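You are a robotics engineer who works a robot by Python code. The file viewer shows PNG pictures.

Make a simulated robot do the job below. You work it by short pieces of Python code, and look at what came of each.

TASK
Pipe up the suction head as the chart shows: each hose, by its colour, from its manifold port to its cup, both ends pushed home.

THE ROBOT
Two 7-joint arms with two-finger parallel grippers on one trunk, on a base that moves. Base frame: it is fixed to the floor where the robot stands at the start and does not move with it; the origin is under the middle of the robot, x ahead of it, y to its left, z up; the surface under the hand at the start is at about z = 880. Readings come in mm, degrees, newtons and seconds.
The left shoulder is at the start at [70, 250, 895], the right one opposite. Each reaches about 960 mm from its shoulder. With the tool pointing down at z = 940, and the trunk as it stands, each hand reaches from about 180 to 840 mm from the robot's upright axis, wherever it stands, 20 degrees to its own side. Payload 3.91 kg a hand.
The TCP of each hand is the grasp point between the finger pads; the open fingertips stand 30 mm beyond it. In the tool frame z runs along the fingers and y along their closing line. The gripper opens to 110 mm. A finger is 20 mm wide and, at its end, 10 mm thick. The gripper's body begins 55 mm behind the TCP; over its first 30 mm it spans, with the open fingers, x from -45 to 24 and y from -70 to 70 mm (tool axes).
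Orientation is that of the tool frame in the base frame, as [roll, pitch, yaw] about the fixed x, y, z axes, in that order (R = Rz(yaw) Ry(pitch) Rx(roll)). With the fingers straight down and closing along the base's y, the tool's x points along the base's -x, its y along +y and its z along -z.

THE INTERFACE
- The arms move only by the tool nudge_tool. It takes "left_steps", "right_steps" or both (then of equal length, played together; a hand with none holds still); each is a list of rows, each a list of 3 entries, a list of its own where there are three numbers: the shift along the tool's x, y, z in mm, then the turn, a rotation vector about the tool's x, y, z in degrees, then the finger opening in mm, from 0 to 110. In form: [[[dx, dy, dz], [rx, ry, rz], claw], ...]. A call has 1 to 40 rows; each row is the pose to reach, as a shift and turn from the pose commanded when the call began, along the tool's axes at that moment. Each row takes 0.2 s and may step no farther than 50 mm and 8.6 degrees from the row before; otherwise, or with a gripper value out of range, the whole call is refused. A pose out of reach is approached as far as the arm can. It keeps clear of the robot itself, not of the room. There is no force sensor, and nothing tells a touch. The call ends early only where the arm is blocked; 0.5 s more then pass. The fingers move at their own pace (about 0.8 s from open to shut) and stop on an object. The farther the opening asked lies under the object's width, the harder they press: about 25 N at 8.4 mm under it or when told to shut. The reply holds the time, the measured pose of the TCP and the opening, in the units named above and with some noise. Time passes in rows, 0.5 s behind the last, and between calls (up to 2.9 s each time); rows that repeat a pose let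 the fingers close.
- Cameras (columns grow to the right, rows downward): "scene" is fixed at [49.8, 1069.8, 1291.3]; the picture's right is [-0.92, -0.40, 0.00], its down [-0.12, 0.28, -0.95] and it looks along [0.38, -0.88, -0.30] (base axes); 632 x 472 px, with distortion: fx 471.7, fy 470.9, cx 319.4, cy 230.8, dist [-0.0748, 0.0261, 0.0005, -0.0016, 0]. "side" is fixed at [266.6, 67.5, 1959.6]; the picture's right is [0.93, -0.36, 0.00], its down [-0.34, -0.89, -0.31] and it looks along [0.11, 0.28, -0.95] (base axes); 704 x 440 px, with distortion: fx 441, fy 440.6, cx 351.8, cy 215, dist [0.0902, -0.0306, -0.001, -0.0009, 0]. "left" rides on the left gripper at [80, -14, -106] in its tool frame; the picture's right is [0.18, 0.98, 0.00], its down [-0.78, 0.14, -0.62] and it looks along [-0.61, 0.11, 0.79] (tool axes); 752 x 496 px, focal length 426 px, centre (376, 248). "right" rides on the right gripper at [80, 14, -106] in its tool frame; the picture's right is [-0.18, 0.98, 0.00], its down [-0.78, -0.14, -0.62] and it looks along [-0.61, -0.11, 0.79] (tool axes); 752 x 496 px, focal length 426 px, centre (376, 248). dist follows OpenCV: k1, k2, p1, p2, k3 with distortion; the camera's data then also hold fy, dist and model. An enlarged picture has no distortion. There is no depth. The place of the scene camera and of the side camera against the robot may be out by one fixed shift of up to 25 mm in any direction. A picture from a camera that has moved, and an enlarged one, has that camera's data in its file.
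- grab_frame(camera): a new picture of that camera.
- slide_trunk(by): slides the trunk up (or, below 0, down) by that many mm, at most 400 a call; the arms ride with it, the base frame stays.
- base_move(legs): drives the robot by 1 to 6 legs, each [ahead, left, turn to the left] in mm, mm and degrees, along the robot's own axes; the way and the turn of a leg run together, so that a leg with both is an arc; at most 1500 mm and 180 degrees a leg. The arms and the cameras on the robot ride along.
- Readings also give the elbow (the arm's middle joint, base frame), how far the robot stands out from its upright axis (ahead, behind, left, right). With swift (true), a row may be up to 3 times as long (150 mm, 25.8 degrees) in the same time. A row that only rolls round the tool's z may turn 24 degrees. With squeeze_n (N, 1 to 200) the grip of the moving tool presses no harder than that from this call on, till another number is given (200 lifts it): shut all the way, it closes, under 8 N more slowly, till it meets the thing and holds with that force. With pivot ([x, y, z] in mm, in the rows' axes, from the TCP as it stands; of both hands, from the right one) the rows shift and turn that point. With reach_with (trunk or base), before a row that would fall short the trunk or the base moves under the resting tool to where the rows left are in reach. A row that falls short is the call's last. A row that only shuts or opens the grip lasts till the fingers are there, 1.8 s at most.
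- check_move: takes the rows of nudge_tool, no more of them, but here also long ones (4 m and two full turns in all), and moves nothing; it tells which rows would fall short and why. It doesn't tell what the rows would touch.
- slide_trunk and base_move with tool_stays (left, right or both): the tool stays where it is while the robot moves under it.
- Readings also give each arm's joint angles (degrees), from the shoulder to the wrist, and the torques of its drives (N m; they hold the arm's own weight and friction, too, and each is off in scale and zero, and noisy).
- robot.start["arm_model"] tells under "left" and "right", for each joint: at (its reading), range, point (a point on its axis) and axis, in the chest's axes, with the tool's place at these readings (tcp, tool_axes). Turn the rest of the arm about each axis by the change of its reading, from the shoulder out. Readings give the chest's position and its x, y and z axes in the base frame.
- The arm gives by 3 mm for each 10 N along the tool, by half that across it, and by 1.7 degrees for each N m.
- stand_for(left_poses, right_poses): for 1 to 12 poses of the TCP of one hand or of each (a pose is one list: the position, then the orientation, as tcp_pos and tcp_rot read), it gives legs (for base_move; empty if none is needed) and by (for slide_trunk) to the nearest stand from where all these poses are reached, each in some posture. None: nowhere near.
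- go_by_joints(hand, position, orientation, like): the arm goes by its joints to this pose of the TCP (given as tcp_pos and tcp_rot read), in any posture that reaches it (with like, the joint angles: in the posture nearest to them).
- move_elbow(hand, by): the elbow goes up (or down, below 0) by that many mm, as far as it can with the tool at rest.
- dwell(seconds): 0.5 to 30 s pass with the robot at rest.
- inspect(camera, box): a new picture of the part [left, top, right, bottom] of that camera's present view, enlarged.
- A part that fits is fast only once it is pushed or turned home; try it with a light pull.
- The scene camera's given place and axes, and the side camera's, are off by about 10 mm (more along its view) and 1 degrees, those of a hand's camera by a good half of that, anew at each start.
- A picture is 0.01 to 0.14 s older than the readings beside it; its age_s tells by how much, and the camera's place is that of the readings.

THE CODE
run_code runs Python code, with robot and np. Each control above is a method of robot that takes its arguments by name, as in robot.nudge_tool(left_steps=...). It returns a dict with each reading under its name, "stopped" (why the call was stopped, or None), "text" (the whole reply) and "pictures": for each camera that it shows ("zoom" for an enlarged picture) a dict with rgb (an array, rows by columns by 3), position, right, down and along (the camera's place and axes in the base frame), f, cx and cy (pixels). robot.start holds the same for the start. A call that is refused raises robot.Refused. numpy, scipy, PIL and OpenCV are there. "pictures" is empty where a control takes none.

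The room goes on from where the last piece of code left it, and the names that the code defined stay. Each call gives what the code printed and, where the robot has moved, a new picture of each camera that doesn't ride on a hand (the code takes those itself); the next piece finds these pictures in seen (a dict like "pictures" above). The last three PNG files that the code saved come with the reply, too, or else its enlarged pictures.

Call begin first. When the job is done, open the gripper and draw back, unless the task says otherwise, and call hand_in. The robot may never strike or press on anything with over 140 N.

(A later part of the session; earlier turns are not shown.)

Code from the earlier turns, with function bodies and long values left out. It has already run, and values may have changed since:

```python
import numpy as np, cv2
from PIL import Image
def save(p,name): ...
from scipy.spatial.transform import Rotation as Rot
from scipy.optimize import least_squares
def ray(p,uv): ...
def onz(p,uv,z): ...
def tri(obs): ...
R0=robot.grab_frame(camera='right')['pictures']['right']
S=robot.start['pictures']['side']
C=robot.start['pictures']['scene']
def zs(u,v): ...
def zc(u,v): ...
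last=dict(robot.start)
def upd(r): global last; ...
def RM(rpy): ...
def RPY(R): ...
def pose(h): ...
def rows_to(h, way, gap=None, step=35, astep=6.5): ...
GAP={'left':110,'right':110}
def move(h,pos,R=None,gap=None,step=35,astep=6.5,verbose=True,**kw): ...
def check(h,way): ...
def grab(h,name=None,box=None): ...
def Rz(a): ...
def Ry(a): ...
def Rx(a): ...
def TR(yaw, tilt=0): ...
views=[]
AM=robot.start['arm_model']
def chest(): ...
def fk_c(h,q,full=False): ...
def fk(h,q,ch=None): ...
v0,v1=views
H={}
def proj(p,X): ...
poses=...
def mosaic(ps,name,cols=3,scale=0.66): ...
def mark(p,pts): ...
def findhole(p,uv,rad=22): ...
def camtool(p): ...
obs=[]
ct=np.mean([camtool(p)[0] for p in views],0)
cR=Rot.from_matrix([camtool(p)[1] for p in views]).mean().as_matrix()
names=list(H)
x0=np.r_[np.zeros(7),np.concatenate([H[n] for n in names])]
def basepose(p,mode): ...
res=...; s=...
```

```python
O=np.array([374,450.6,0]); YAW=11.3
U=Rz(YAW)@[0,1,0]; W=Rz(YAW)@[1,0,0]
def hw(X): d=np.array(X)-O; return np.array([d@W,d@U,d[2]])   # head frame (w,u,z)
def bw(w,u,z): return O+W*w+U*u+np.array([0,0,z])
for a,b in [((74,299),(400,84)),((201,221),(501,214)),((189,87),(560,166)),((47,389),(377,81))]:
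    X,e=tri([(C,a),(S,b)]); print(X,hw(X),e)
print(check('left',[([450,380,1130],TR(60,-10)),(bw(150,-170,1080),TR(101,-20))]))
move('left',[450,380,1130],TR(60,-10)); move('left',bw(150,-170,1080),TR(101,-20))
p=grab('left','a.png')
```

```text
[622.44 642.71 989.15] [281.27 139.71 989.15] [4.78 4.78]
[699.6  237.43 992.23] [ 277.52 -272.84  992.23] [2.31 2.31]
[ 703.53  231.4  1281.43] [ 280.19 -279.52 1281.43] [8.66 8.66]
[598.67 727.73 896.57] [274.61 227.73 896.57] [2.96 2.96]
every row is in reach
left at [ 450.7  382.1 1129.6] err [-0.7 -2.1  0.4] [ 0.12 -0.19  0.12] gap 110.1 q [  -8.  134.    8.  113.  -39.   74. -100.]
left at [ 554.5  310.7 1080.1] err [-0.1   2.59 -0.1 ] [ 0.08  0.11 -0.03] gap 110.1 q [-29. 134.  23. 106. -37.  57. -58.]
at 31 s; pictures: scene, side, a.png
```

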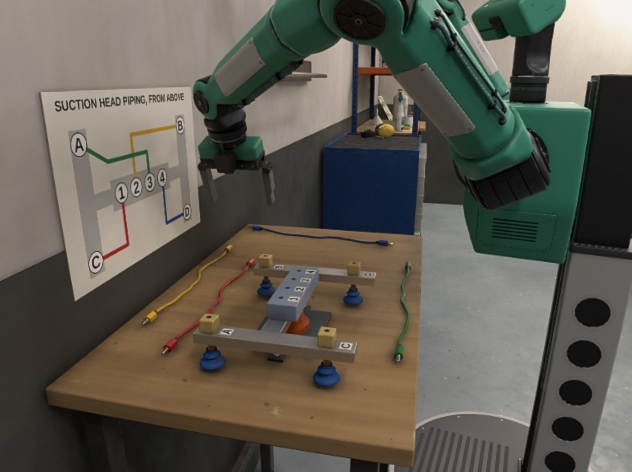

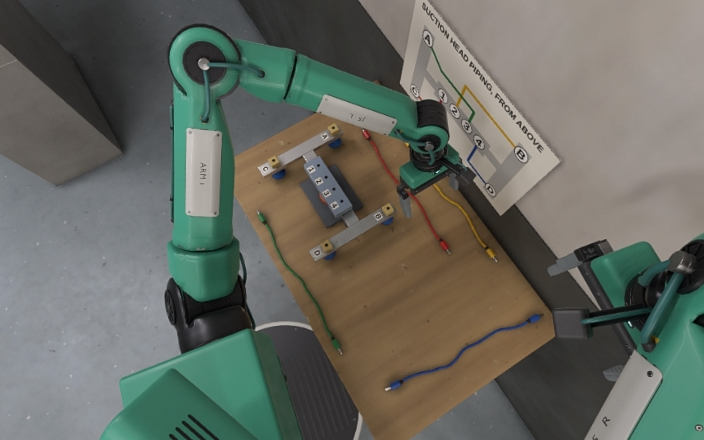

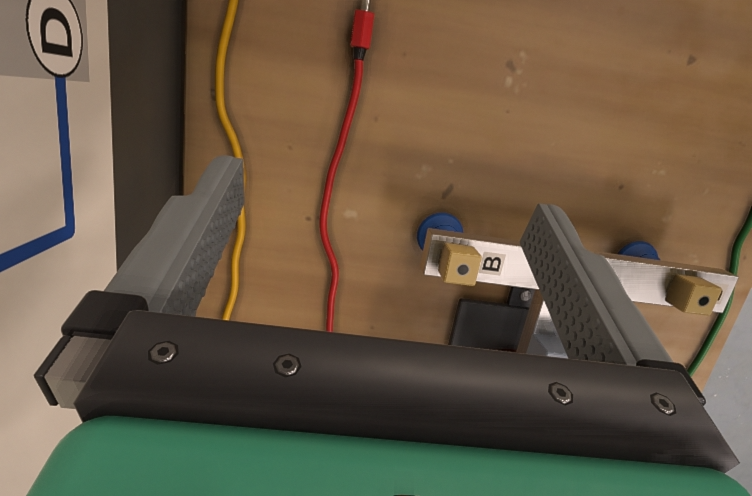

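```python
views.append(p)
CT={'left':ct.copy(),'right':np.array([80.5,14.2,-105.7])}; CR={'left':cR.copy(),'right':None}
Rr=RM(robot.start['right_tcp_rot']); CR['right']=Rot.from_matrix(Rr.T@np.c_[R0['right'],R0['down'],R0['along']]).as_matrix()
def toolpose(p):
    h=p['hand']; Rc=Rot.from_matrix(np.c_[p['right'],p['down'],p['along']]).as_matrix()
    R1=Rc@CR[h].T; P1=p['position']-R1@CT[h]; P2,R2=p['tcp']
    return (P1+P2)/2, Rot.from_matrix([R1,R2]).mean().as_matrix()
CAL={'left':np.array([7,-4,-2.5,-.7,-.6,0]),'right':np.zeros(6)}
def cal(p,x=None):
    h=p['hand']; x=CAL[h] if x is None else x
    P,R=toolpose(p); Rc=R@CR[h]@Rot.from_rotvec(x[3:6],degrees=True).as_matrix()
    q=dict(p); q['position']=P+R@(CT[h]+x[:3]); q['right'],q['down'],q['along']=Rc.T; q['tool']=(P,R); return q
def BA(views,obs,H,h='left',fixH=False):
    names=list(H); nv=len(views); TP=[toolpose(p) for p in views]
    def res(x,sep=False):
        t=CT[h]+x[:3]; Rc=CR[h]@Rot.from_rotvec(x[3:6],degrees=True).as_matrix()
        Xs=x[6:6+3*len(names)].reshape(-1,3); dv=x[6+3*len(names):].reshape(-1,6); out=[]
        dR=Rot.from_rotvec(dv[:,3:],degrees=True).as_matrix()
        for i,n,uv in obs:
            P,R=TP[i]; d=Rc.T@((dR[i]@R).T@(Xs[names.index(n)]-P-dv[i,:3])-t); p=views[i]
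            out+=list(np.array([p['cx'],p['cy']])+p['f']*d[:2]/d[2]-uv)
        if sep: return np.array(out).reshape(-1,2)
        return np.r_[np.array(out)/0.15,x[:3]/5,x[3:6]/.6,(dv[:,:3]/0.45).ravel(),(dv[:,3:]/0.05).ravel()]
    x0=np.r_[CAL[h],np.concatenate([H[n] for n in names]),np.zeros(6*nv)]
    s=least_squares(res,x0,loss='soft_l1',f_scale=2)
    cov=np.linalg.inv(s.jac.T@s.jac)
    print('cal',s.x[:6],'sd',np.sqrt(np.diag(cov))[:9],'rms',res(s.x,True).std()); print(s.x[6+3*len(names):].reshape(-1,6))
    return s.x[:6],dict(zip(names,s.x[6:6+3*len(names)].reshape(-1,3)))
H=dict(zip(names,s.x[7:].reshape(-1,3)))
def detect(views,H):
    obs=[]
    for i,p in enumerate(views):
        for n,X in H.items():
            u=proj(cal(p),X); f=findhole(p,u)
            if f is not None and np.linalg.norm(f[0]-u)<10: obs.append((i,n,f[0]))
    return obs
obs=detect(views,H); print(len(obs))
CAL['left'],H=BA(views,obs,H)
for n in H: print(n,H[n],hw(H[n]))
q=cal(p)
for uv in [(233,5),(222,80),(236,150),(240,220),(231,315),(362,30),(328,230)]: print(uv,hw(onz(q,uv,884)))
for uv in [(186,5),(184,150)]: print('edge',hw(onz(q,uv,880)))
z=grab('left','a.png',[300,0,430,86])
```

```text
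49
cal [ 7.26 -5.49 -4.85 -0.64 -0.51  0.41] sd [0.68 0.56 0.94 0.09 0.09 0.12 0.33 0.35 0.91] rms 0.03317811325203974
[[ 0.68 -1.13  0.08 -0.03 -0.02  0.  ]
 [ 0.03  0.17  0.2   0.02  0.   -0.05]
 [ 0.47  0.32 -0.41  0.02 -0.01  0.05]
 [-0.18  0.15  0.4   0.02 -0.01 -0.03]
 [ 0.16 -0.49  0.15 -0.01 -0.01  0.01]
 [ 0.02 -0.5  -1.06 -0.03 -0.   -0.01]
 [-0.62  0.13  0.21 -0.02  0.02  0.04]
 [-0.36  0.52  0.07  0.02  0.01  0.02]
 [-0.16  0.41 -0.01  0.01  0.01 -0.05]]
1 [363.86 503.67 967.95] [  0.45  54.03 967.95]
2 [370.75 468.19 967.99] [  0.26  17.88 967.99]
3 [377.65 432.74 968.01] [  0.08 -18.23 968.01]
4 [384.55 397.25 968.02] [ -0.11 -54.38 968.02]
B [481.77 343.6  962.25] [  84.71 -126.04  962.25]
D [314.45 311.02 961.88] [ -85.74 -125.2   961.88]
A [433.93 589.86 962.05] [ 86.05 124.81 962.05]
C [266.48 557.37 961.87] [-84.52 125.77 961.87]
(233, 5) [ 255.87 -265.33  884.  ]
(222, 80) [ 261.19 -216.86  884.  ]
(236, 150) [ 249.11 -169.59  884.  ]
(240, 220) [ 243.34 -115.96  884.  ]
(231, 315) [246.37 -31.6  884.  ]
(362, 30) [ 167.96 -264.33  884.  ]
(328, 230) [ 174.23 -117.32  884.  ]
edge [ 287.93 -260.79  880.  ]
edge [ 288.03 -163.34  880.  ]
at 31 s; pictures: a.png
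```

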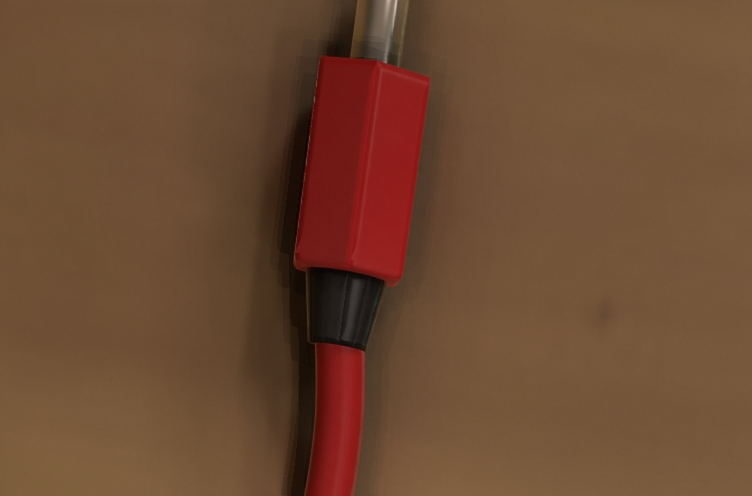

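```python
q=cal(views[-1]); print([hw(onz(q,uv,990)) for uv in [(109,5),(116,260)]])
pA=views[-1]
move('left',bw(130,-250,1000),TR(101,-20)); upd(robot.dwell(seconds=0.5))
pB=grab('left','a.png'); u=proj(cal(pB),bw(168,-264,886)); zB=grab('left','b.png',[u[0]-90,u[1]-60,u[0]+90,u[1]+60])
move('left',bw(150,-200,1000),TR(60,10)); upd(robot.dwell(seconds=0.5))
pC=grab('left'); u=proj(cal(pC),bw(168,-264,886)); print(u); 
save(pC,'c.png')
```

```text
[array([ 282.12, -240.5 ,  990.  ]), array([ 283.46, -116.6 ,  990.  ])]
left at [ 549.9  232.8 1000.7] err [ 0.57 -1.88 -0.7 ] [-0.13  0.17  0.03] gap 110.1 q [-43. 137.  33. 112. -49.  45. -44.]
left at [ 560.7  284.2 1001.5] err [-0.42 -0.33 -1.5 ] [-0.33 -0.38 -0.19] gap 110.1 q [-47. 140.  40. 110. -74.  68. -66.]
[279.91 -22.5 ]
at 36 s; pictures: scene, side, a.png, b.png, c.png
```

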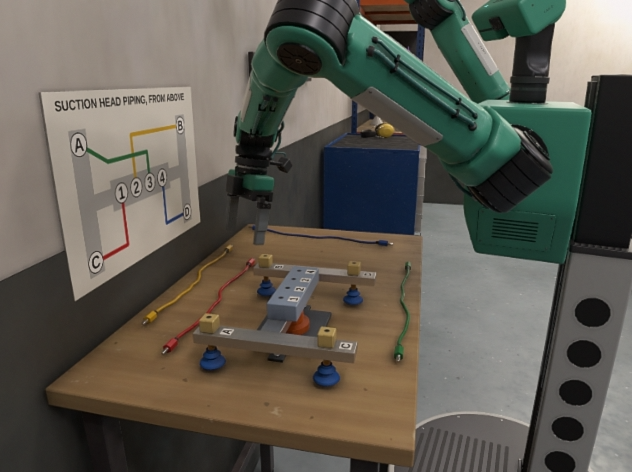

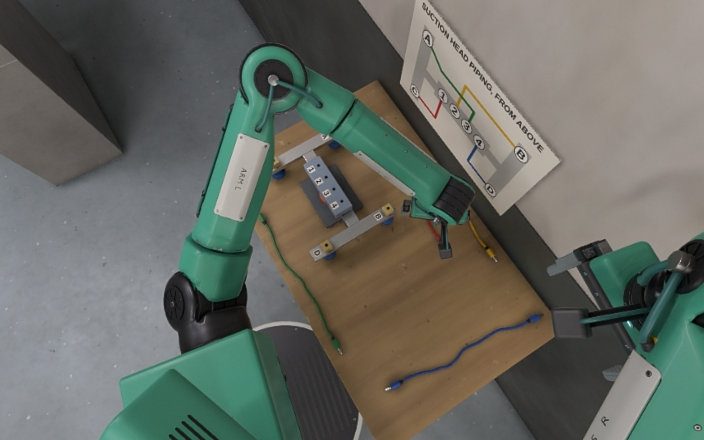

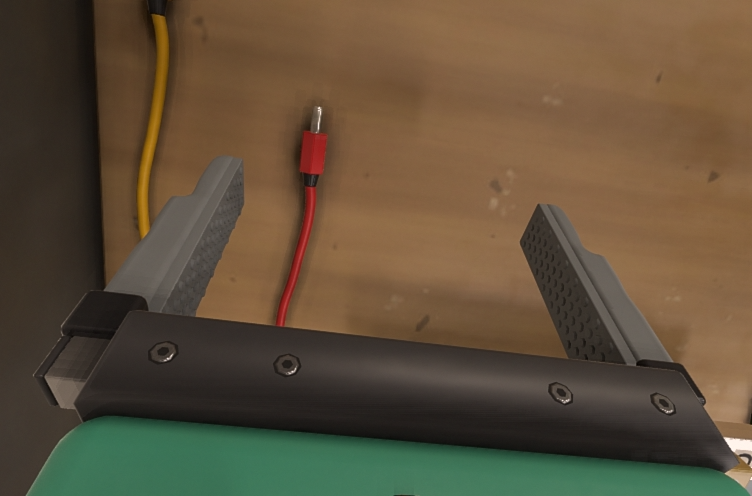

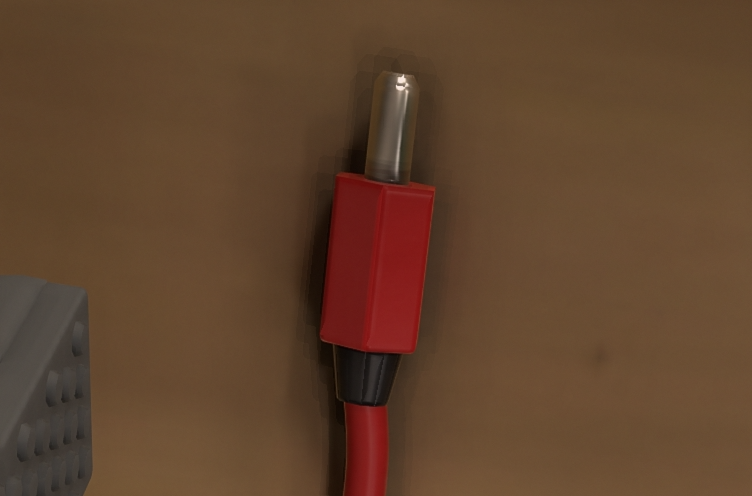

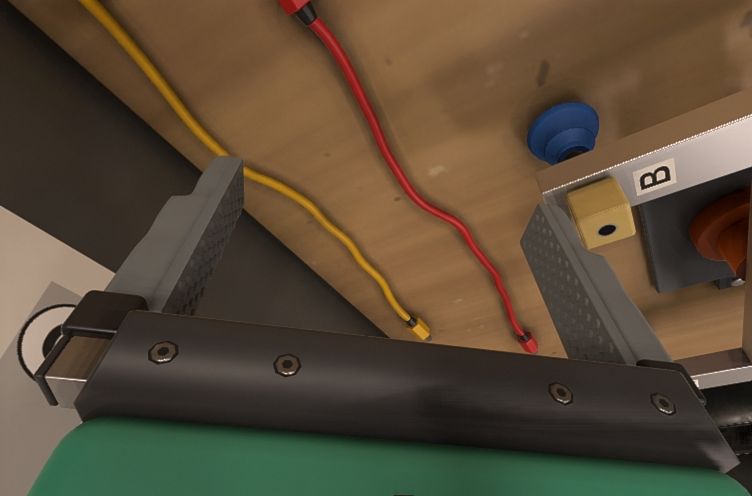

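```python
move('left',bw(130,-220,1080),TR(80,0))
a,b,c=cal(pA),cal(pB),cal(pC)
X,e=tri([(a,(447,192)),(b,(422,323)),(c,(543,73))]); print('stain',hw(X),e)
X,e=tri([(cal(zB),(365,405)),(c,(310,21)),(cal(z),(340,346))]); print('boot end',hw(X),e)
zb=cal(zB); zp=X[2]
pts={n:onz(zb,uv,zp) for n,uv in dict(tip=(398,72),fl=(336,174),fr=(436,187),rl=(320,338),rr=(415,353),boot=(365,405),sl=(367,150),sr=(413,155),hl=(345,440),hr=(387,440)).items()}
for k,v in pts.items(): print(k,hw(v))
n=np.linalg.norm
print('width',n(pts['fl']-pts['fr']),n(pts['rl']-pts['rr']),'len',n(pts['fl']-pts['rl']),'spigot',n(pts['tip']-(pts['fl']+pts['fr'])/2),n(pts['sl']-pts['sr']),'hose',n(pts['hl']-pts['hr']))
print('table edge',hw(onz(b,(95,10),880)),hw(onz(b,(104,280),880)),hw(onz(c,(60,10),880)),hw(onz(c,(380,332),880)))
# fingertips in tool frame
P,R=b['tool']
for nm,uv in [('L',(243,160)),('L2',(244,205)),('R',(539,205)),('R2',(520,243))]:
    o,d=ray(b,uv); o=R.T@(o-P); d=R.T@d; print(nm,o+d*(30-o[2])/d[2], o+d*((55*np.sign(d[1]))-o[1])/d[1])
grab('left','a.png',[190,130,290,230]);grab('left','b.png',[500,180,600,280]);
```

```text
left at [ 543.5  259.7 1080.9] err [ 1.09  0.64 -0.9 ] [ 0.25  0.26 -0.  ] gap 110.1 q [-41. 138.  44. 108. -59.  73. -53.]
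stain [  83.56 -160.01  880.09] [0.9  0.56 1.16]
boot end [ 166.94 -243.9   890.17] [0.83 0.53 0.82]
tip [ 167.08 -287.33  890.17]
fl [ 173.78 -273.29  890.17]
fr [ 160.5  -273.59  890.17]
rl [ 173.82 -251.38  890.17]
rr [ 160.8  -251.2   890.17]
boot [ 166.82 -243.06  890.17]
sl [ 170.05 -276.96  890.17]
sr [ 163.98 -277.23  890.17]
hl [ 169.06 -237.78  890.17]
hr [ 163.3  -238.6   890.17]
width 13.281063105184131 13.02006833030034 len 21.912464408431987 spigot 13.889531909938176 6.071466552855023 hose 5.819442605153798
table edge [ 285.97 -316.76  880.  ] [ 288.35 -164.62  880.  ] [ 268.89 -307.06  880.  ] [290.75  22.71 880.  ]
L [  9.09 -55.55  30.  ] [ 10.29 -55.    27.85]
L2 [-10.53 -55.63  30.  ] [ -8.8  -55.    27.52]
R [ 8.95 57.82 30.  ] [11.82 55.   24.89]
R2 [-10.17  57.58  30.  ] [-6.89 55.   25.31]
at 37 s; pictures: scene, side, a.png, b.png
```

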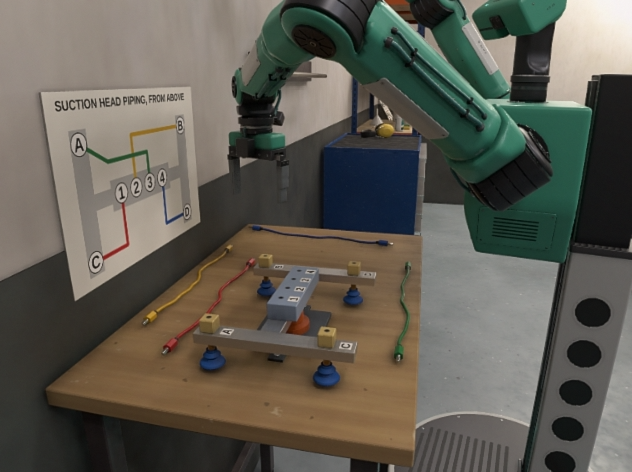

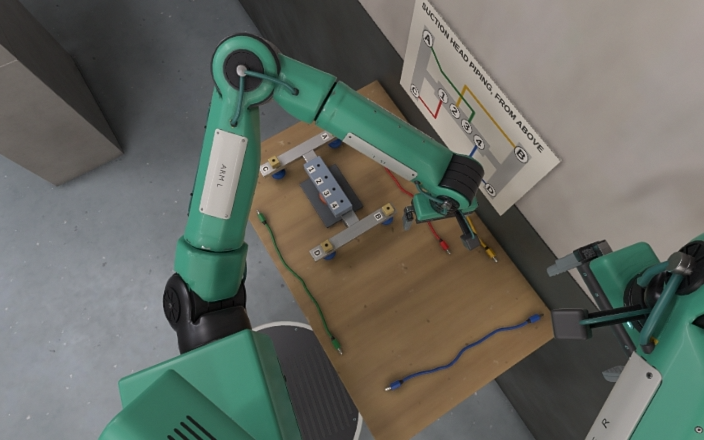

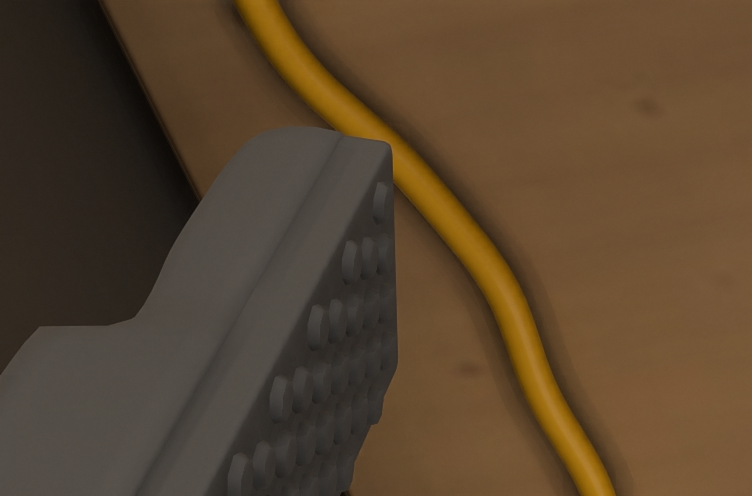

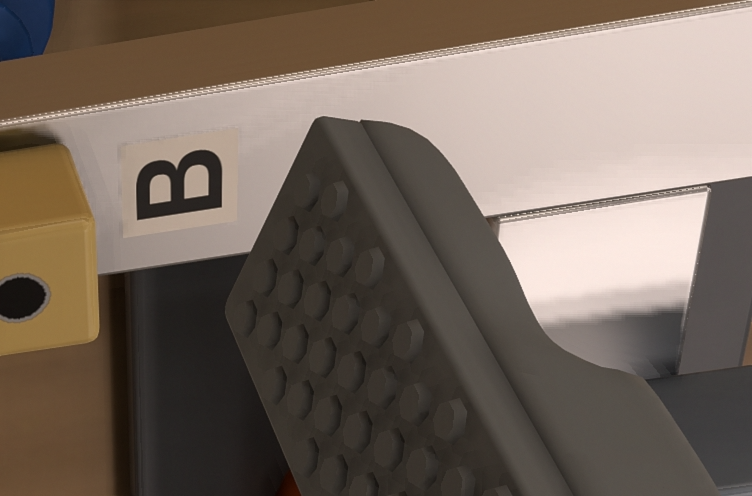

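```python
CAL['left']=CAL['left']+np.array([0.5,-0.8,0,0,0,0])
print([onz(S,uv,0) for uv in [(57,184),(121,148),(0,160)]])
BETA=25.
def plugframe(beta=BETA):
    b=np.radians(beta); t=np.array([-np.cos(b),0,np.sin(b)]); up=np.array([-np.sin(b),0,-np.cos(b)]); return t,up
t_,up_=plugframe()
FACE=t_*24.0-up_*25.8   # front face centre of plug in tool frame (nominal)
print(FACE)
def pick_pose(face,yaw,beta=BETA):
    R=TR(yaw,beta); return np.array(face)-R@FACE,R
def ins_pose(hole,yaw,h=0,beta=BETA):
    R=TR(yaw,beta-90); return np.array(hole)+[0,0,h]-R@FACE,R
def ik(h,P,R,ch,q0,wn=0.02):
    rg=np.array(AM[h]['range']); mid=rg.mean(1); half=(rg[:,1]-rg[:,0])/2
    def f(q):
        p,r,_,_=fk(h,q,ch); return np.r_[(p-P),Rot.from_matrix(r@R.T).as_rotvec(degrees=True)*3,wn*30*((q-mid)/half)**3]
    s=least_squares(f,np.clip(q0,rg[:,0]+.1,rg[:,1]-.1),bounds=(rg[:,0],rg[:,1]),max_nfev=60)
    return s.x,np.linalg.norm(s.fun[:6]),np.min(np.minimum(s.x-rg[:,0],rg[:,1]-s.x))
tg={'pr2':pick_pose(bw(167,-273,887),281),'pr1':pick_pose(bw(170,0,887),80),'py2':pick_pose(bw(190,-340,887),281),'pg1':pick_pose(bw(-190,60,887),101),'pg2':pick_pose(bw(-190,-320,887),281)}
for k in '14ABCD': tg['i'+k]=ins_pose(H[k],191)
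for bwu in [(-560,-250),(-620,-250),(-620,-100),(-560,-100),(-680,-200)]:
  for zc in [1150,1300]:
    ch=(bw(bwu[0],bwu[1],zc),Rz(YAW)); out=[]
    for k,(P,R) in tg.items():
        yaw={'pr2':281,'py2':281,'pg2':281,'pr1':80,'pg1':101}.get(k,191)
        q,e,m=ik('left',P,R,ch,np.array([0,110,0,100,-40,70 if k[0]=='p' else 20,yaw-165]))
        out.append(f"{k}:{e:.0f}/{m:.0f}")
    print(bwu,zc,' '.join(out))
print(hw([3,-3,0]))
```

```text
[array([-720.54, 1283.71,    0.  ]), array([-414.52, 1365.68,    0.  ]), array([-933.27, 1492.3 ,    0.  ])]
[-10.85   0.    33.53]
(-560, -250) 1150 pr2:142/0 pr1:70/0 py2:197/0 pg1:0/6 pg2:82/0 i1:12/0 i4:0/5 iA:0/20 iB:18/0 iC:15/0 iD:38/0
(-560, -250) 1300 pr2:219/0 pr1:139/0 py2:270/0 pg1:0/16 pg2:0/11 i1:0/17 i4:0/16 iA:0/32 iB:92/0 iC:0/10 iD:0/10
(-620, -250) 1150 pr2:175/0 pr1:101/0 py2:229/0 pg1:0/6 pg2:81/0 i1:0/15 i4:0/4 iA:0/14 iB:29/0 iC:0/5 iD:16/0
(-620, -250) 1300 pr2:249/0 pr1:169/0 py2:300/0 pg1:40/0 pg2:166/0 i1:6/0 i4:51/0 iA:0/2 iB:105/0 iC:0/17 iD:0/17
(-620, -100) 1150 pr2:273/0 pr1:174/0 py2:333/0 pg1:50/0 pg2:205/0 i1:0/1 i4:62/0 iA:0/3 iB:126/0 iC:0/1 iD:108/0
(-620, -100) 1300 pr2:341/0 pr1:237/0 py2:398/0 pg1:114/0 pg2:279/0 i1:70/0 i4:129/0 iA:0/39 iB:194/0 iC:0/13 iD:170/0
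(-560, -100) 1150 pr2:245/0 pr1:147/0 py2:305/0 pg1:49/0 pg2:204/0 i1:0/1 i4:60/0 iA:0/6 iB:114/0 iC:49/0 iD:112/0
(-560, -100) 1300 pr2:315/0 pr1:211/0 py2:372/0 pg1:113/0 pg2:278/0 i1:0/18 i4:124/0 iA:24/0 iB:180/0 iC:0/6 iD:172/0
(-680, -200) 1150 pr2:240/0 pr1:156/0 py2:296/0 pg1:0/0 pg2:128/0 i1:0/7 i4:9/0 iA:0/5 iB:78/0 iC:11/0 iD:44/0
(-680, -200) 1300 pr2:310/0 pr1:222/0 py2:362/0 pg1:70/0 pg2:208/0 i1:0/34 i4:84/0 iA:0/51 iB:151/0 iC:0/23 iD:113/0
[-452.69 -372.11    0.  ]
at 37 s; pictures: none, as the robot has not moved
```

```python
def best_ik(h,P,R,ch,n=6):
    rg=np.array(AM[h]['range']); rs=np.random.RandomState(0); out=[]
    for i in range(n):
        q0=np.array([rs.uniform(-40,100),rs.uniform(20,130),rs.uniform(-60,60),100,rs.uniform(-100,100),rs.uniform(-80,80),rs.uniform(-120,120)])
        out.append(ik(h,P,R,ch,q0))
    out.sort(key=lambda o:(round(o[1]/2),-o[2])); return out[0]
for bwu in [(-453,-372),(-500,-330),(-500,-450)]:
  for zc in [1100,1250,1400]:
    ch=(bw(bwu[0],bwu[1],zc),Rz(0)); out=[]
    for k,(P,R) in tg.items():
        q,e,m=best_ik('left',P,R,ch,3)
        out.append(f"{k}:{e:.0f}/{m:.0f}")
    print(bwu,zc,' '.join(out))
q=last['left_joint angles']; print(fk('left',q)[2])
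```

```text
(-453, -372) 1100 pr2:0/27 pr1:0/18 py2:0/46 pg1:68/0 pg2:75/0 i1:25/0 i4:84/0 iA:0/12 iB:45/0 iC:1/0 iD:155/0
(-453, -372) 1250 pr2:0/45 pr1:0/13 py2:0/49 pg1:28/0 pg2:34/0 i1:0/4 i4:28/0 iA:0/20 iB:0/2 iC:0/9 iD:61/0
(-453, -372) 1400 pr2:0/59 pr1:0/32 py2:0/56 pg1:0/14 pg2:0/13 i1:0/22 i4:0/15 iA:0/36 iB:0/21 iC:0/26 iD:0/10
(-500, -330) 1100 pr2:0/41 pr1:0/14 py2:0/41 pg1:50/0 pg2:39/0 i1:26/0 i4:71/0 iA:0/13 iB:2/0 iC:18/0 iD:133/0
(-500, -330) 1250 pr2:0/48 pr1:0/11 py2:0/50 pg1:12/0 pg2:0/1 i1:0/4 i4:14/0 iA:0/20 iB:0/8 iC:0/5 iD:51/0
(-500, -330) 1400 pr2:0/59 pr1:0/26 py2:0/51 pg1:0/16 pg2:0/19 i1:0/22 i4:0/17 iA:0/36 iB:0/26 iC:0/23 iD:0/12
(-500, -450) 1100 pr2:0/29 pr1:0/22 py2:0/39 pg1:10/0 pg2:55/0 i1:0/9 i4:20/0 iA:0/28 iB:0/2 iC:0/14 iD:97/0
(-500, -450) 1250 pr2:0/47 pr1:0/21 py2:0/46 pg1:0/5 pg2:15/0 i1:0/17 i4:0/5 iA:0/34 iB:0/10 iC:0/21 iD:35/0
(-500, -450) 1400 pr2:0/63 pr1:0/34 py2:0/57 pg1:0/15 pg2:0/16 i1:0/33 i4:0/23 iA:0/50 iB:0/28 iC:0/37 iD:0/14
[[  71.1   174.   1145.74]
 [  71.09  249.6  1145.75]
 [ 129.42  329.85 1213.28]
 [ 282.41  506.8  1368.43]
 [ 374.48  433.46 1344.43]
 [ 539.2   257.51 1272.38]
 [ 539.77  257.36 1217.38]]
at 37 s; pictures: none, as the robot has not moved
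```

```python
def onw(p,uv,w):
    o,d=ray(p,uv); return o+d*(w-hw(o)[0])/(d@W)
print('shelf',[hw(onw(C,uv,288)) for uv in [(250,52),(250,82),(312,62),(312,80)]])
print(check('right',[([420,-230,1350],TR(0,0))]))
move('right',[420,-230,1350],TR(0,0))
r=upd(robot.slide_trunk(by=260,tool_stays='both')); print(r['text'])
```

```text
shelf [array([ 288. , -660.4, 1378.6]), array([ 288.  , -651.42, 1296.65]), array([  288.  , -1439.45,  1383.48]), array([  288.  , -1437.73,  1307.41])]
every row is in reach
right at [ 417.5 -234.4 1350.4] err [ 2.5  4.4 -0.4] [-0.1  0.1 -0. ] gap 109.9 q [ 158.   43. -116.  100.  -40.  106. -127.]
t: 44.2
left_tcp_pos: [543.9, 256.8, 1078.9]
left_tcp_rot: [-179.7, 0.0, -100.1]
left_finger_gap: 110.1
left_joint angles: [-66.0, 143.8, 34.6, 107.8, -80.6, 46.3, -41.8]
left_joint torques: [21.57, 2.34, 5.23, -0.25, 0.08, 0.09, -0.08]
left_elbow: [376.8, 476.3, 1524.1]
right_tcp_pos: [417.0, -234.0, 1349.1]
right_tcp_rot: [179.9, 0.1, -180.0]
right_finger_gap: 109.9
right_joint angles: [144.3, 51.1, -128.1, 128.9, -60.6, 77.5, -116.6]
right_joint torques: [15.86, -7.48, 6.68, -4.8, -0.04, 0.41, -0.06]
right_elbow: [236.6, -553.1, 1607.1]
trunk travel left (down, up): [-840.0, 100.0]
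robot x, y, heading: [3.1, -3.0, 0.2]
stands out: [615.0, 290.0, 563.0, 633.0]
chest position: [4.3, 0.9, 1403.6]
chest axes: [[1.0, 0.0, -0.0035], [0.0, 1.0, 0.0001], [0.0035, -0.0001, 1.0]]
at 44 s; pictures: scene, side
```

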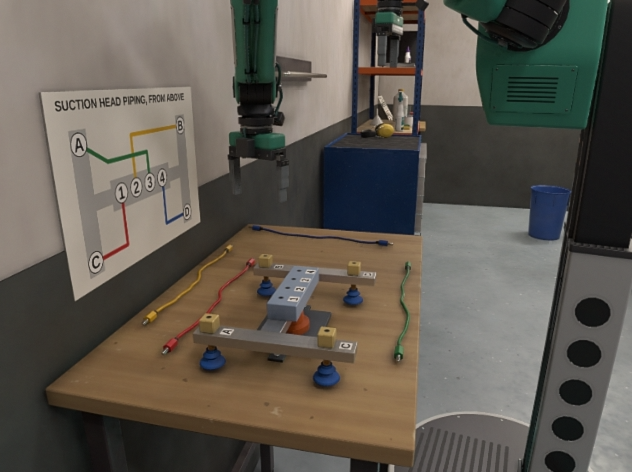

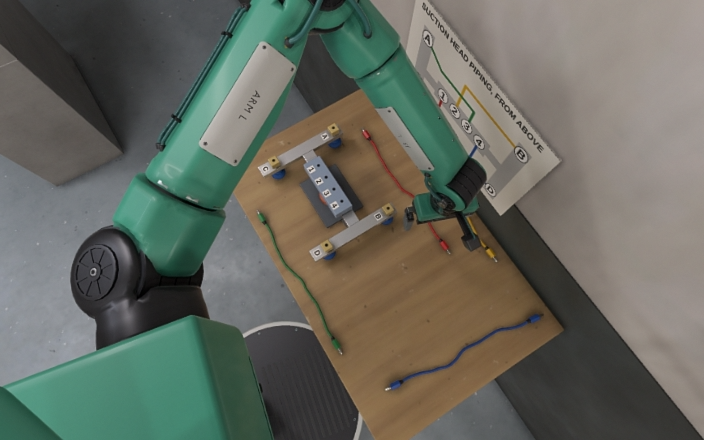

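```python
ch=chest()
for k in ['pr2','pr1','pg1','pg2','i1','i4','iA','iB','iC','iD']:
    P,R=tg[k]; rs=np.random.RandomState(1); sols=[]
    for i in range(10):
        rg=np.array(AM['left']['range']); q0=rs.uniform(rg[:,0]*.8,rg[:,1]*.8)
        q,e,m=ik('left',P,R,ch,q0,wn=0.1)
        if e<3 and not any(np.abs(q-s[0]).max()<15 for s in sols): sols.append((q,m))
    print(k)
    for q,m in sols: print('   ',np.round(q),round(m),'elbow',np.round(hw(fk('left',q)[2][3])))
```

```text
pr2
    [ 46.  46. -72.  85. -99.  55. 131.] 41 elbow [ -72.   88. 1204.]
    [ 89. -19. 143.  85. 102.  58.  26.] 4 elbow [  15. -330. 1381.]
    [ 40.  44. -63.  85.  77. -59. -50.] 56 elbow [ -87.   83. 1182.]
    [ 25.  34. -35.  85.  62. -75. -57.] 40 elbow [-138.   40. 1105.]
pr1
    [  60.   57.  -98.   91. -132.   73.  -49.] 32 elbow [ -72.  139. 1285.]
    [ 26.  50. -48.  91.  31. -88. 113.] 27 elbow [-149.  129. 1171.]
    [ 38.  55. -65.  91.  38. -83. 120.] 32 elbow [-120.  141. 1215.]
    [ 91. -11. 147.  92.  98.   8. 172.] 0 elbow [  39. -279. 1394.]
    [ 10.  11.   8.  91. -15. -94.  68.] 21 elbow [-233.  -80. 1022.]
    [  15.   -6.   26.   91.  148.   87. -129.] 16 elbow [-221. -192. 1024.]
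pg1
    [  71.   73. -146.  130.   26.  -72. -172.] 0 elbow [-150.  212. 1349.]
    [-41.   9.  17. 130.  -7. -93.  92.] 14 elbow [-561.  -26. 1092.]
    [ -33.  -10.   29.  130.  164.   89. -109.] 0 elbow [-543. -157. 1062.]
    [-42.  63. -15. 130.  18. -87. 151.] 14 elbow [-375.  230. 1252.]
    [ 66. -23. 139. 130. 164.  48. 143.] 0 elbow [ -36. -345. 1237.]
    [ -16.   77.  -49.  130. -157.   81.  -13.] 7 elbow [-276.  244. 1301.]
pg2
    [  44.   51. -110.  130. -160.   49. -159.] 4 elbow [-100.  121. 1210.]
    [ -25.   28.  -28.  130. -153.   76.  138.] 11 elbow [-433.   63. 1072.]
    [170. 136. 132. 130.  28. -66. -22.] 0 elbow [-322.  130. 1107.]
    [  7.  51. -68. 130.  27. -59.  -7.] 14 elbow [-236.  147. 1142.]
i1
    [ -3.  89. -71. 122. -56. -63. -41.] 22 elbow [-252.  253. 1381.]
    [-30.  -4.  43. 122.  57. -41. 136.] 19 elbow [-525. -117. 1052.]
    [ -54.   36.   18.  122.  -27.  -17. -109.] 12 elbow [-531.  148. 1204.]
    [ -3.  89. -70. 122. 124.  62. 139.] 22 elbow [-252.  253. 1381.]
    [ -35.    1.   38.  122. -125.   34.  -37.] 22 elbow [-544.  -76. 1068.]
i4
    [ -5.  76. -62. 129. -48. -68. -62.] 15 elbow [-262.  239. 1291.]
    [-34. -11.  28. 129.  36. -33. 147.] 12 elbow [-551. -165. 1068.]
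    [-39.  62. -21. 129. -48. -54. -77.] 15 elbow [-371.  227. 1243.]
    [-14.  75. -52. 129. 132.  66. 116.] 15 elbow [-278.  240. 1284.]
    [ -35.   -9.   26.  129. -146.   32.  -29.] 14 elbow [-556. -148. 1070.]
iA
    [  2.  90. -65. 108. -56. -47. -32.] 36 elbow [-249.  253. 1387.]
    [-13.   2.  51. 108.  55. -51. 131.] 25 elbow [-404.  -96. 1012.]
    [ -46.   50.   17.  108.  -24.  -14. -100.] 20 elbow [-443.  199. 1216.]
    [  2.  90. -65. 108. 124.  47. 148.] 24 elbow [-249.  253. 1387.]
    [ -23.   12.   40.  108. -123.   38.  -36.] 35 elbow [-453.  -16. 1041.]
iB
    [  1.  61. -52. 123. -35. -63. -82.] 21 elbow [-253.  193. 1195.]
    [-21. -15.  20. 123.  16. -36. 156.] 8 elbow [-473. -208. 1035.]
    [-14.  52. -32. 123. -35. -55. -94.] 21 elbow [-319.  172. 1151.]
    [ -8.  56. -40. 123. 145.  59.  91.] 19 elbow [-291.  183. 1169.]
    [ -21.  -15.   20.  123. -164.   36.  -24.] 0 elbow [-472. -210. 1035.]
iC
    [ -8.  94. -82. 118. -69. -72. -24.] 26 elbow [-253.  254. 1413.]
    [-38.  -4.  54. 118.  80. -44. 119.] 19 elbow [-572. -104. 1083.]
    [-41.  -2.  51. 118. -98.  40. -60.] 21 elbow [-585.  -85. 1095.]
    [ -5.  94. -85. 118. 110.  72. 156.] 16 elbow [-255.  254. 1413.]
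    [-66.  27.  29. 118.  63.   2. 160.] 0 elbow [-605.  112. 1246.]
iD
    [-18.  63. -60. 133. -59. -77. -73.] 11 elbow [-318.  214. 1214.]
    [-51. -17.  14. 133.  33. -18. 144.] 6 elbow [-639. -190. 1148.]
    [-45.  46. -26. 133. -61. -56. -87.] 11 elbow [-464.  175. 1190.]
    [-23.  61. -54. 133. 121.  74. 105.] 11 elbow [-339.  213. 1211.]
    [ -51.  -18.   14.  133. -145.   19.  -38.] 5 elbow [-638. -196. 1148.]
at 44 s; pictures: none, as the robot has not moved
```

```python
print(check('left',[(bw(0,-250,1150),TR(120,0))]))
move('left',bw(0,-250,1150),TR(120,0))
Pt,Rt=bw(0,-250,1150),TR(200,0)
qg,e,m=ik('left',Pt,Rt,chest(),np.array([40,50,-70,110,50,-70,20.]),wn=0.1); print(qg,e,m)
q0=np.array(last['left_joint angles'])
for s_ in np.linspace(0,1,9):
    P,R,pts,_=fk('left',q0+(qg-q0)*s_); print(hw(P),hw(pts[5]),hw(pts[3]))
```

```text
every row is in reach
left at [ 423.2  207.3 1150.9] err [-0.21 -1.85 -0.9 ] [ 0.26  0.15 -0.  ] gap 110.1 q [-56. 142.  37. 131. -87.  51.  19.]
[ 86.28  53.64 -98.13 130.25  81.09 -82.87 -82.7 ] 0.0313863099820454 13.749948254489397
[  -2.73 -247.88 1153.21] [  -3.23 -247.34 1343.21] [ -20.71   40.74 1575.62]
[  17.85 -212.29 1201.3 ] [  19.21 -148.2  1380.16] [-103.11  118.69 1606.27]
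[  60.01 -188.19 1258.63] [  12.86  -64.34 1394.78] [-182.9   183.77 1588.25]
[ 109.26 -145.84 1301.41] [  -2.15  -13.78 1380.46] [-238.01  229.07 1531.17]
[ 145.2  -105.53 1296.91] [  -8.36   -6.62 1349.22] [-253.85  250.07 1454.86]
[ 157.69 -112.6  1246.45] [  -1.7   -41.52 1321.57] [-227.44  245.64 1384.03]
[ 135.25 -173.91 1187.64] [   8.76 -106.24 1312.24] [-167.96  218.15 1341.43]
[  73.94 -238.77 1151.89] [  10.71 -182.1  1321.87] [ -94.07  172.77 1341.95]
[   0.02 -250.01 1149.99] [   0.06 -250.03 1340.  ] [ -28.62  116.16 1389.02]
at 46 s; pictures: scene, side
```

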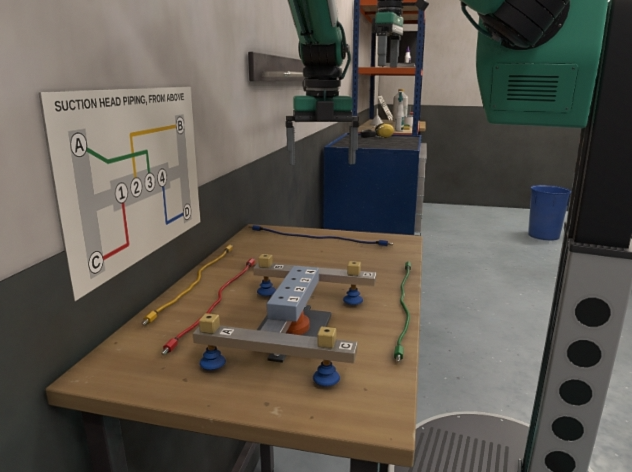

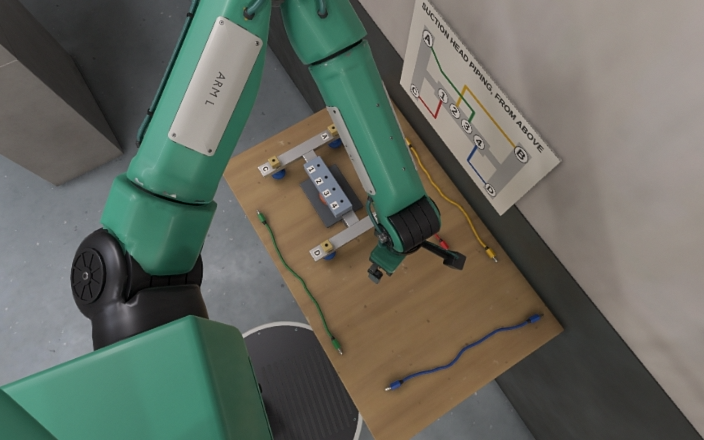

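```python
def gbj(h,P,R,like=None):
    kw={} if like is None else {'like':[float(v) for v in like]}
    r=upd(robot.go_by_joints(hand=h,position=[float(v) for v in P],orientation=RPY(R).tolist(),**kw))
    print(h,'at',hw(pose(h)[0]),'q',np.round(last[h+'_joint angles'])); return r
gbj('left',Pt,Rt,qg)
P,R=pick_pose(bw(167,-273.4,887),281.3)
print(check('left',[(bw(80,-260,1080),TR(281,15)),(P+[0,0,70],R),(P,R)]))
```

```text
left at [   0.81 -250.11 1149.6 ] q [ 85.  54. -96. 131.  81. -84. -82.]
every row is in reach
at 52 s; pictures: scene, side
```

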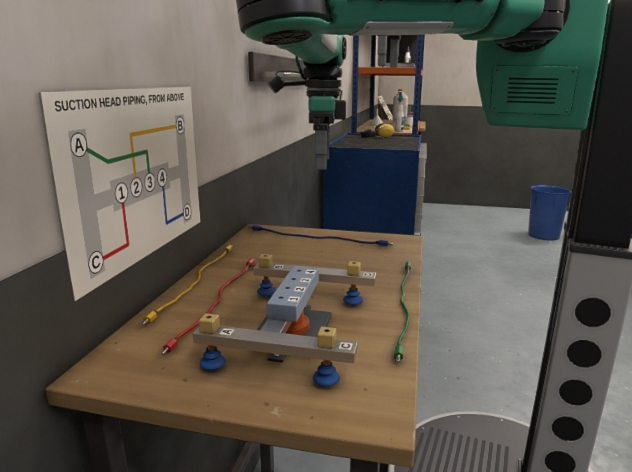

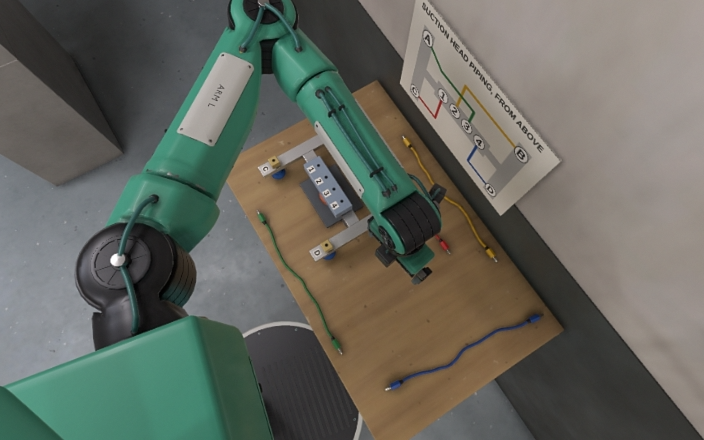

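```python
move('left',bw(80,-260,1080),TR(281,15),gap=13)
move('left',P+[0,0,60],R); upd(robot.dwell(seconds=0.5))
p=grab('left','a.png'); z=grab('left','b.png',[330,60,570,220])
print(last['left_finger_gap'])
```

```text
left at [ 504.1  211.7 1079.7] err [-0.7  -0.38  0.3 ] [-0.29 -0.06 -0.1 ] gap 12.9 q [ 73.  56. -92. 116.  79. -66. -19.]
left at [584.6 238.9 975. ] err [ 2.03 -0.14 -2.2 ] [ 0.15 -0.25  0.33] gap 12.9 q [ 62.  51. -90.  92.  89. -50. -43.]
12.9
at 57 s; pictures: scene, side, a.png, b.png
```

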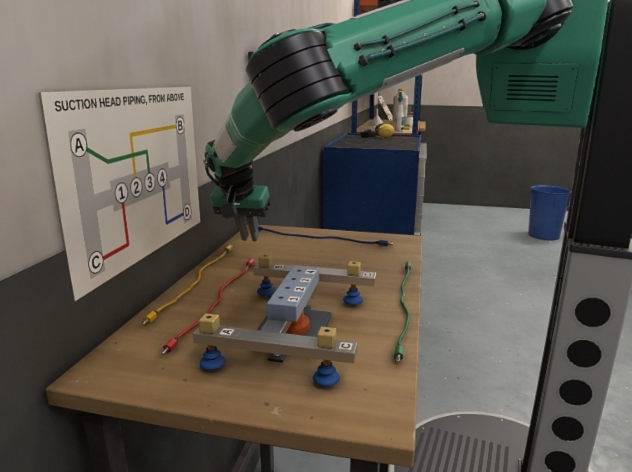

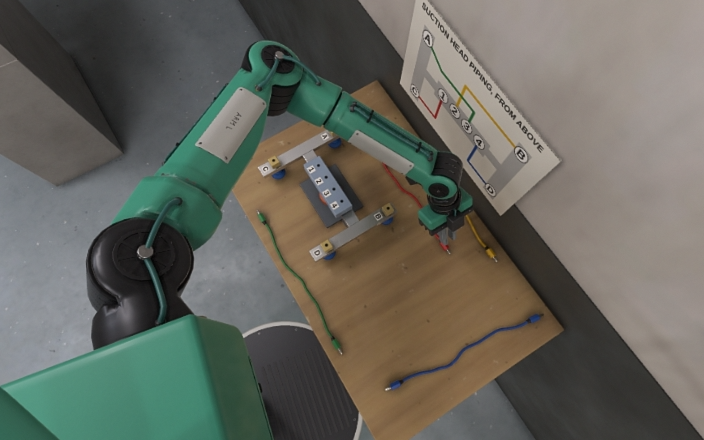

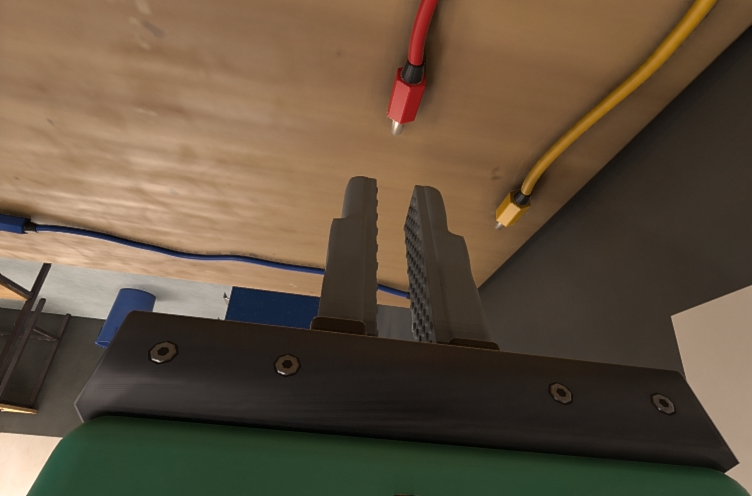

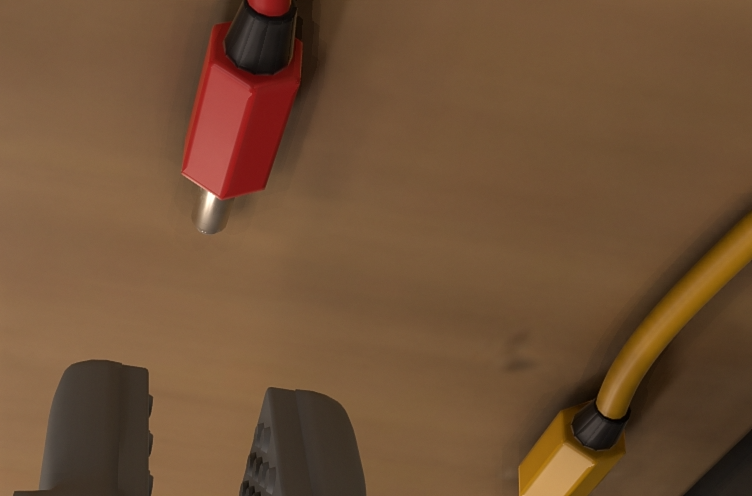

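```python
AF=13.0; BL=22.0; SL=14.0
def plug_pts(face,Rp):
    # Rp columns: t (tip dir), s (flat normal), m (vertex dir)
    r=AF/np.sqrt(3); a=np.radians(np.arange(6)*60)
    ring=np.c_[np.zeros(6),r*np.sin(a),r*np.cos(a)]
    return np.array(face)+np.r_[ring,ring-[BL,0,0]]@Rp.T
def projn(p,X):
    d=np.array(X)-p['position']; z=d@p['along']
    return np.c_[p['cx']+p['f']*(d@p['right'])/z,p['cy']+p['f']*(d@p['down'])/z]
def line(im,p,X,col,closed=False):
    cv2.polylines(im,[np.round(projn(p,X)*16).astype(np.int32)],closed,col,1,cv2.LINE_AA,4)
def circ(c,a,b,r,n=24):
    t=np.linspace(0,2*np.pi,n,endpoint=False); return np.array(c)+r*(np.outer(np.cos(t),a)+np.outer(np.sin(t),b))
def draw_plug(im,p,face,Rp,col=(0,255,255)):
    V=plug_pts(face,Rp); line(im,p,V[:6],col,True); line(im,p,V[6:],col,True)
    for i in range(6): line(im,p,V[[i,i+6]],col)
    line(im,p,circ(face+Rp[:,0]*(SL-1),Rp[:,1],Rp[:,2],3),col,True)
def draw_fingers(im,p,gap,col=(0,255,0)):
    P,R=p['tool']
    for s in(-1,1):
        y=s*(gap/2+0.8); line(im,p,P+np.array([[10,y,0],[10,y,30],[-10,y,30],[-10,y,0]])@R.T,col)
def lyingR(yaw): return Rz(yaw)
q=cal(z); im=q['rgb'].copy(); draw_plug(im,q,bw(167.1,-273.4,887.5),lyingR(281.3)); draw_fingers(im,q,12.9); Image.fromarray(im).save('a.png')
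def colmask(rgb,c):
    hsv=cv2.cvtColor(rgb,cv2.COLOR_RGB2HSV).astype(int); h,s,v=hsv[...,0],hsv[...,1],hsv[...,2]
    if c=='red': return ((h<5)|(h>170))&(s>110)&(v>45)
    if c=='green': return (h>45)&(h<80)&(s>70)&(v>25)
    if c=='blue': return (h>100)&(h<125)&(s>100)&(v>30)
    if c=='yellow': return (h>=17)&(h<30)&(s>165)&(v>60)
print(z['rgb'][120,220],z['rgb'][120,270],z['rgb'][120,400],z['rgb'][470,560],z['rgb'][450,550],z['rgb'][280,680])
```

```text
[179  79  73] [123  22  20] [115  84  56] [195 149  91] [150  99  16] [74 49 13]
at 57 s; pictures: a.png
```

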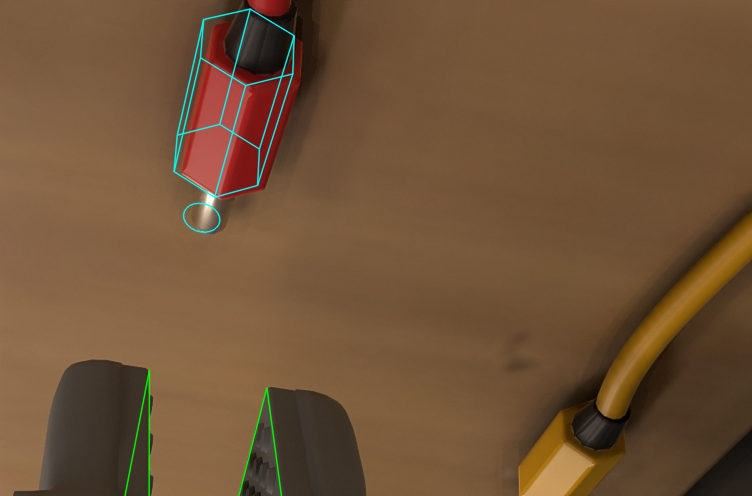

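```python
face=bw(168.1,-273.4,887.5)
P,R=pick_pose(face,281.3)
move('left',P+[0,0,25],R,gap=28); move('left',P+[0,0,8],R); upd(robot.dwell(seconds=0.5))
z=grab('left',None,[290,90,510,235]); q=cal(z); im=q['rgb'].copy(); draw_plug(im,q,face,lyingR(281.3)); draw_fingers(im,q,last['left_finger_gap']); Image.fromarray(im).save('a.png')
print(q['tool'][0]-P)
sc=grab('scene','b.png',[200,190,320,280])
```

```text
left at [587.3 238.5 937.1] err [0.41 0.47 1.2 ] [-0.1  -0.02  0.3 ] gap 28.0 q [ 59.  48. -90.  88.  88. -48. -46.]
left at [588.5 238.9 920.2] err [-0.79  0.07  1.1 ] [-0.02  0.09 -0.24] gap 28.0 q [ 58.  48. -90.  86.  88. -46. -47.]
[-0.48 -0.35  7.82]
at 59 s; pictures: scene, side, a.png, b.png
```

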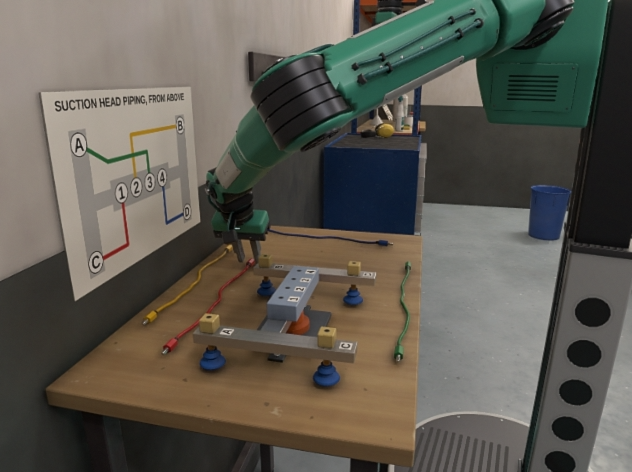

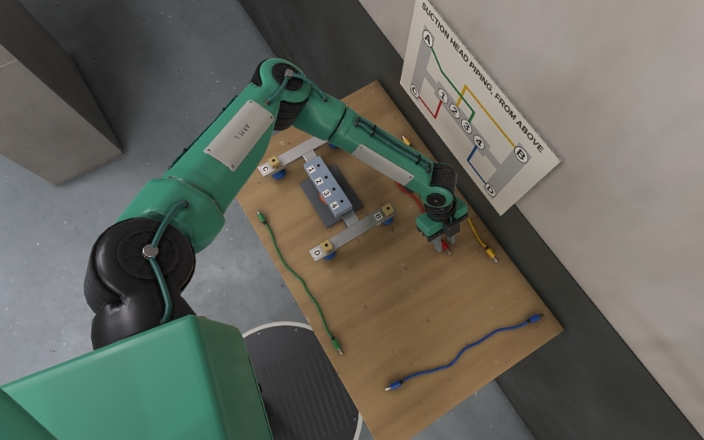

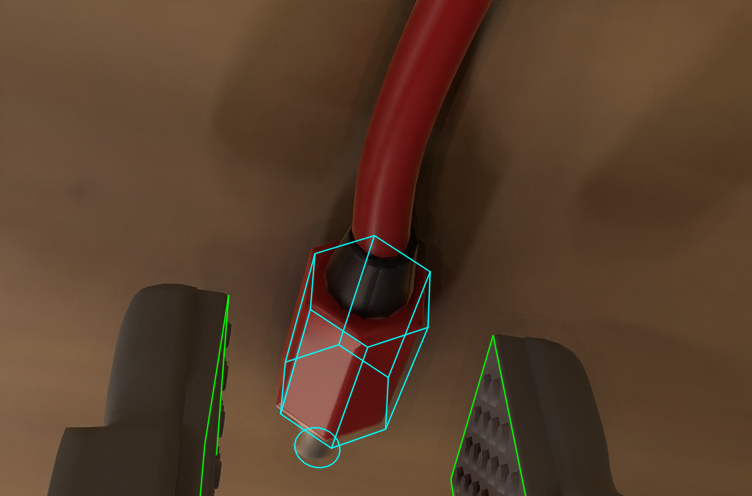

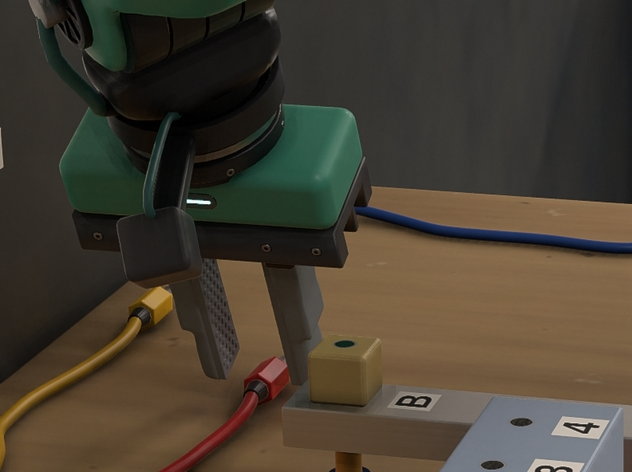

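```python
def rel(h,d,rot=(0,0,0),gap=None,n=None,hold=0,**kw):
    # relative move in base axes; rot = rotation vector (deg) in base axes
    P0,R0_=pose(h)
    if gap is not None: GAP[h]=gap
    dt=R0_.T@np.array(d,float); rt=R0_.T@np.array(rot,float)
    if n is None: n=int(max(1,np.ceil(np.linalg.norm(dt)/15),np.ceil(np.linalg.norm(rt)/4)))
    rows=[[(dt*i/n).tolist(),(rt*i/n).tolist(),float(GAP[h])] for i in range(1,n+1)]
    rows+=[rows[-1]]*hold
    r=upd(robot.nudge_tool(**{h+'_steps':rows},**kw)); P1=pose(h)[0]
    print('rel: at',hw(P1),'moved(w,u,z)',hw(P1)-hw(P0),'gap',last[h+'_finger_gap']); return r
rel('left',-W*0.3+[0,0,-7.8],n=3)
rel('left',[0,0,0],gap=0,hold=2)
z=grab('left',None,[290,90,510,235]); q=cal(z); im=q['rgb'].copy(); P_,R_=q['tool']
RPT=np.c_[t_,np.cross(up_,t_),up_]
draw_plug(im,q,P_+R_@FACE,R_@RPT); draw_fingers(im,q,last['left_finger_gap']); Image.fromarray(im).save('a.png')
rel('left',[0,0,40])
z=grab('left',None,[290,90,510,235]); q=cal(z); im=q['rgb'].copy(); P_,R_=q['tool']
draw_plug(im,q,P_+R_@FACE,R_@RPT); draw_fingers(im,q,last['left_finger_gap']); Image.fromarray(im).save('b.png')
sc=grab('scene','c.png',[200,190,320,280])
```

```text
rel: at [ 168.55 -250.69  913.8 ] moved(w,u,z) [-0.12 -1.1  -6.7 ] gap 28.0
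rel: at [ 168.64 -250.71  913.7 ] moved(w,u,z) [ 0.1  -0.02 -0.1 ] gap 13.8
rel: at [ 169.59 -249.06  952.3 ] moved(w,u,z) [ 0.94  1.65 38.6 ] gap 13.8
at 62 s; pictures: scene, side, a.png, b.png, c.png
```

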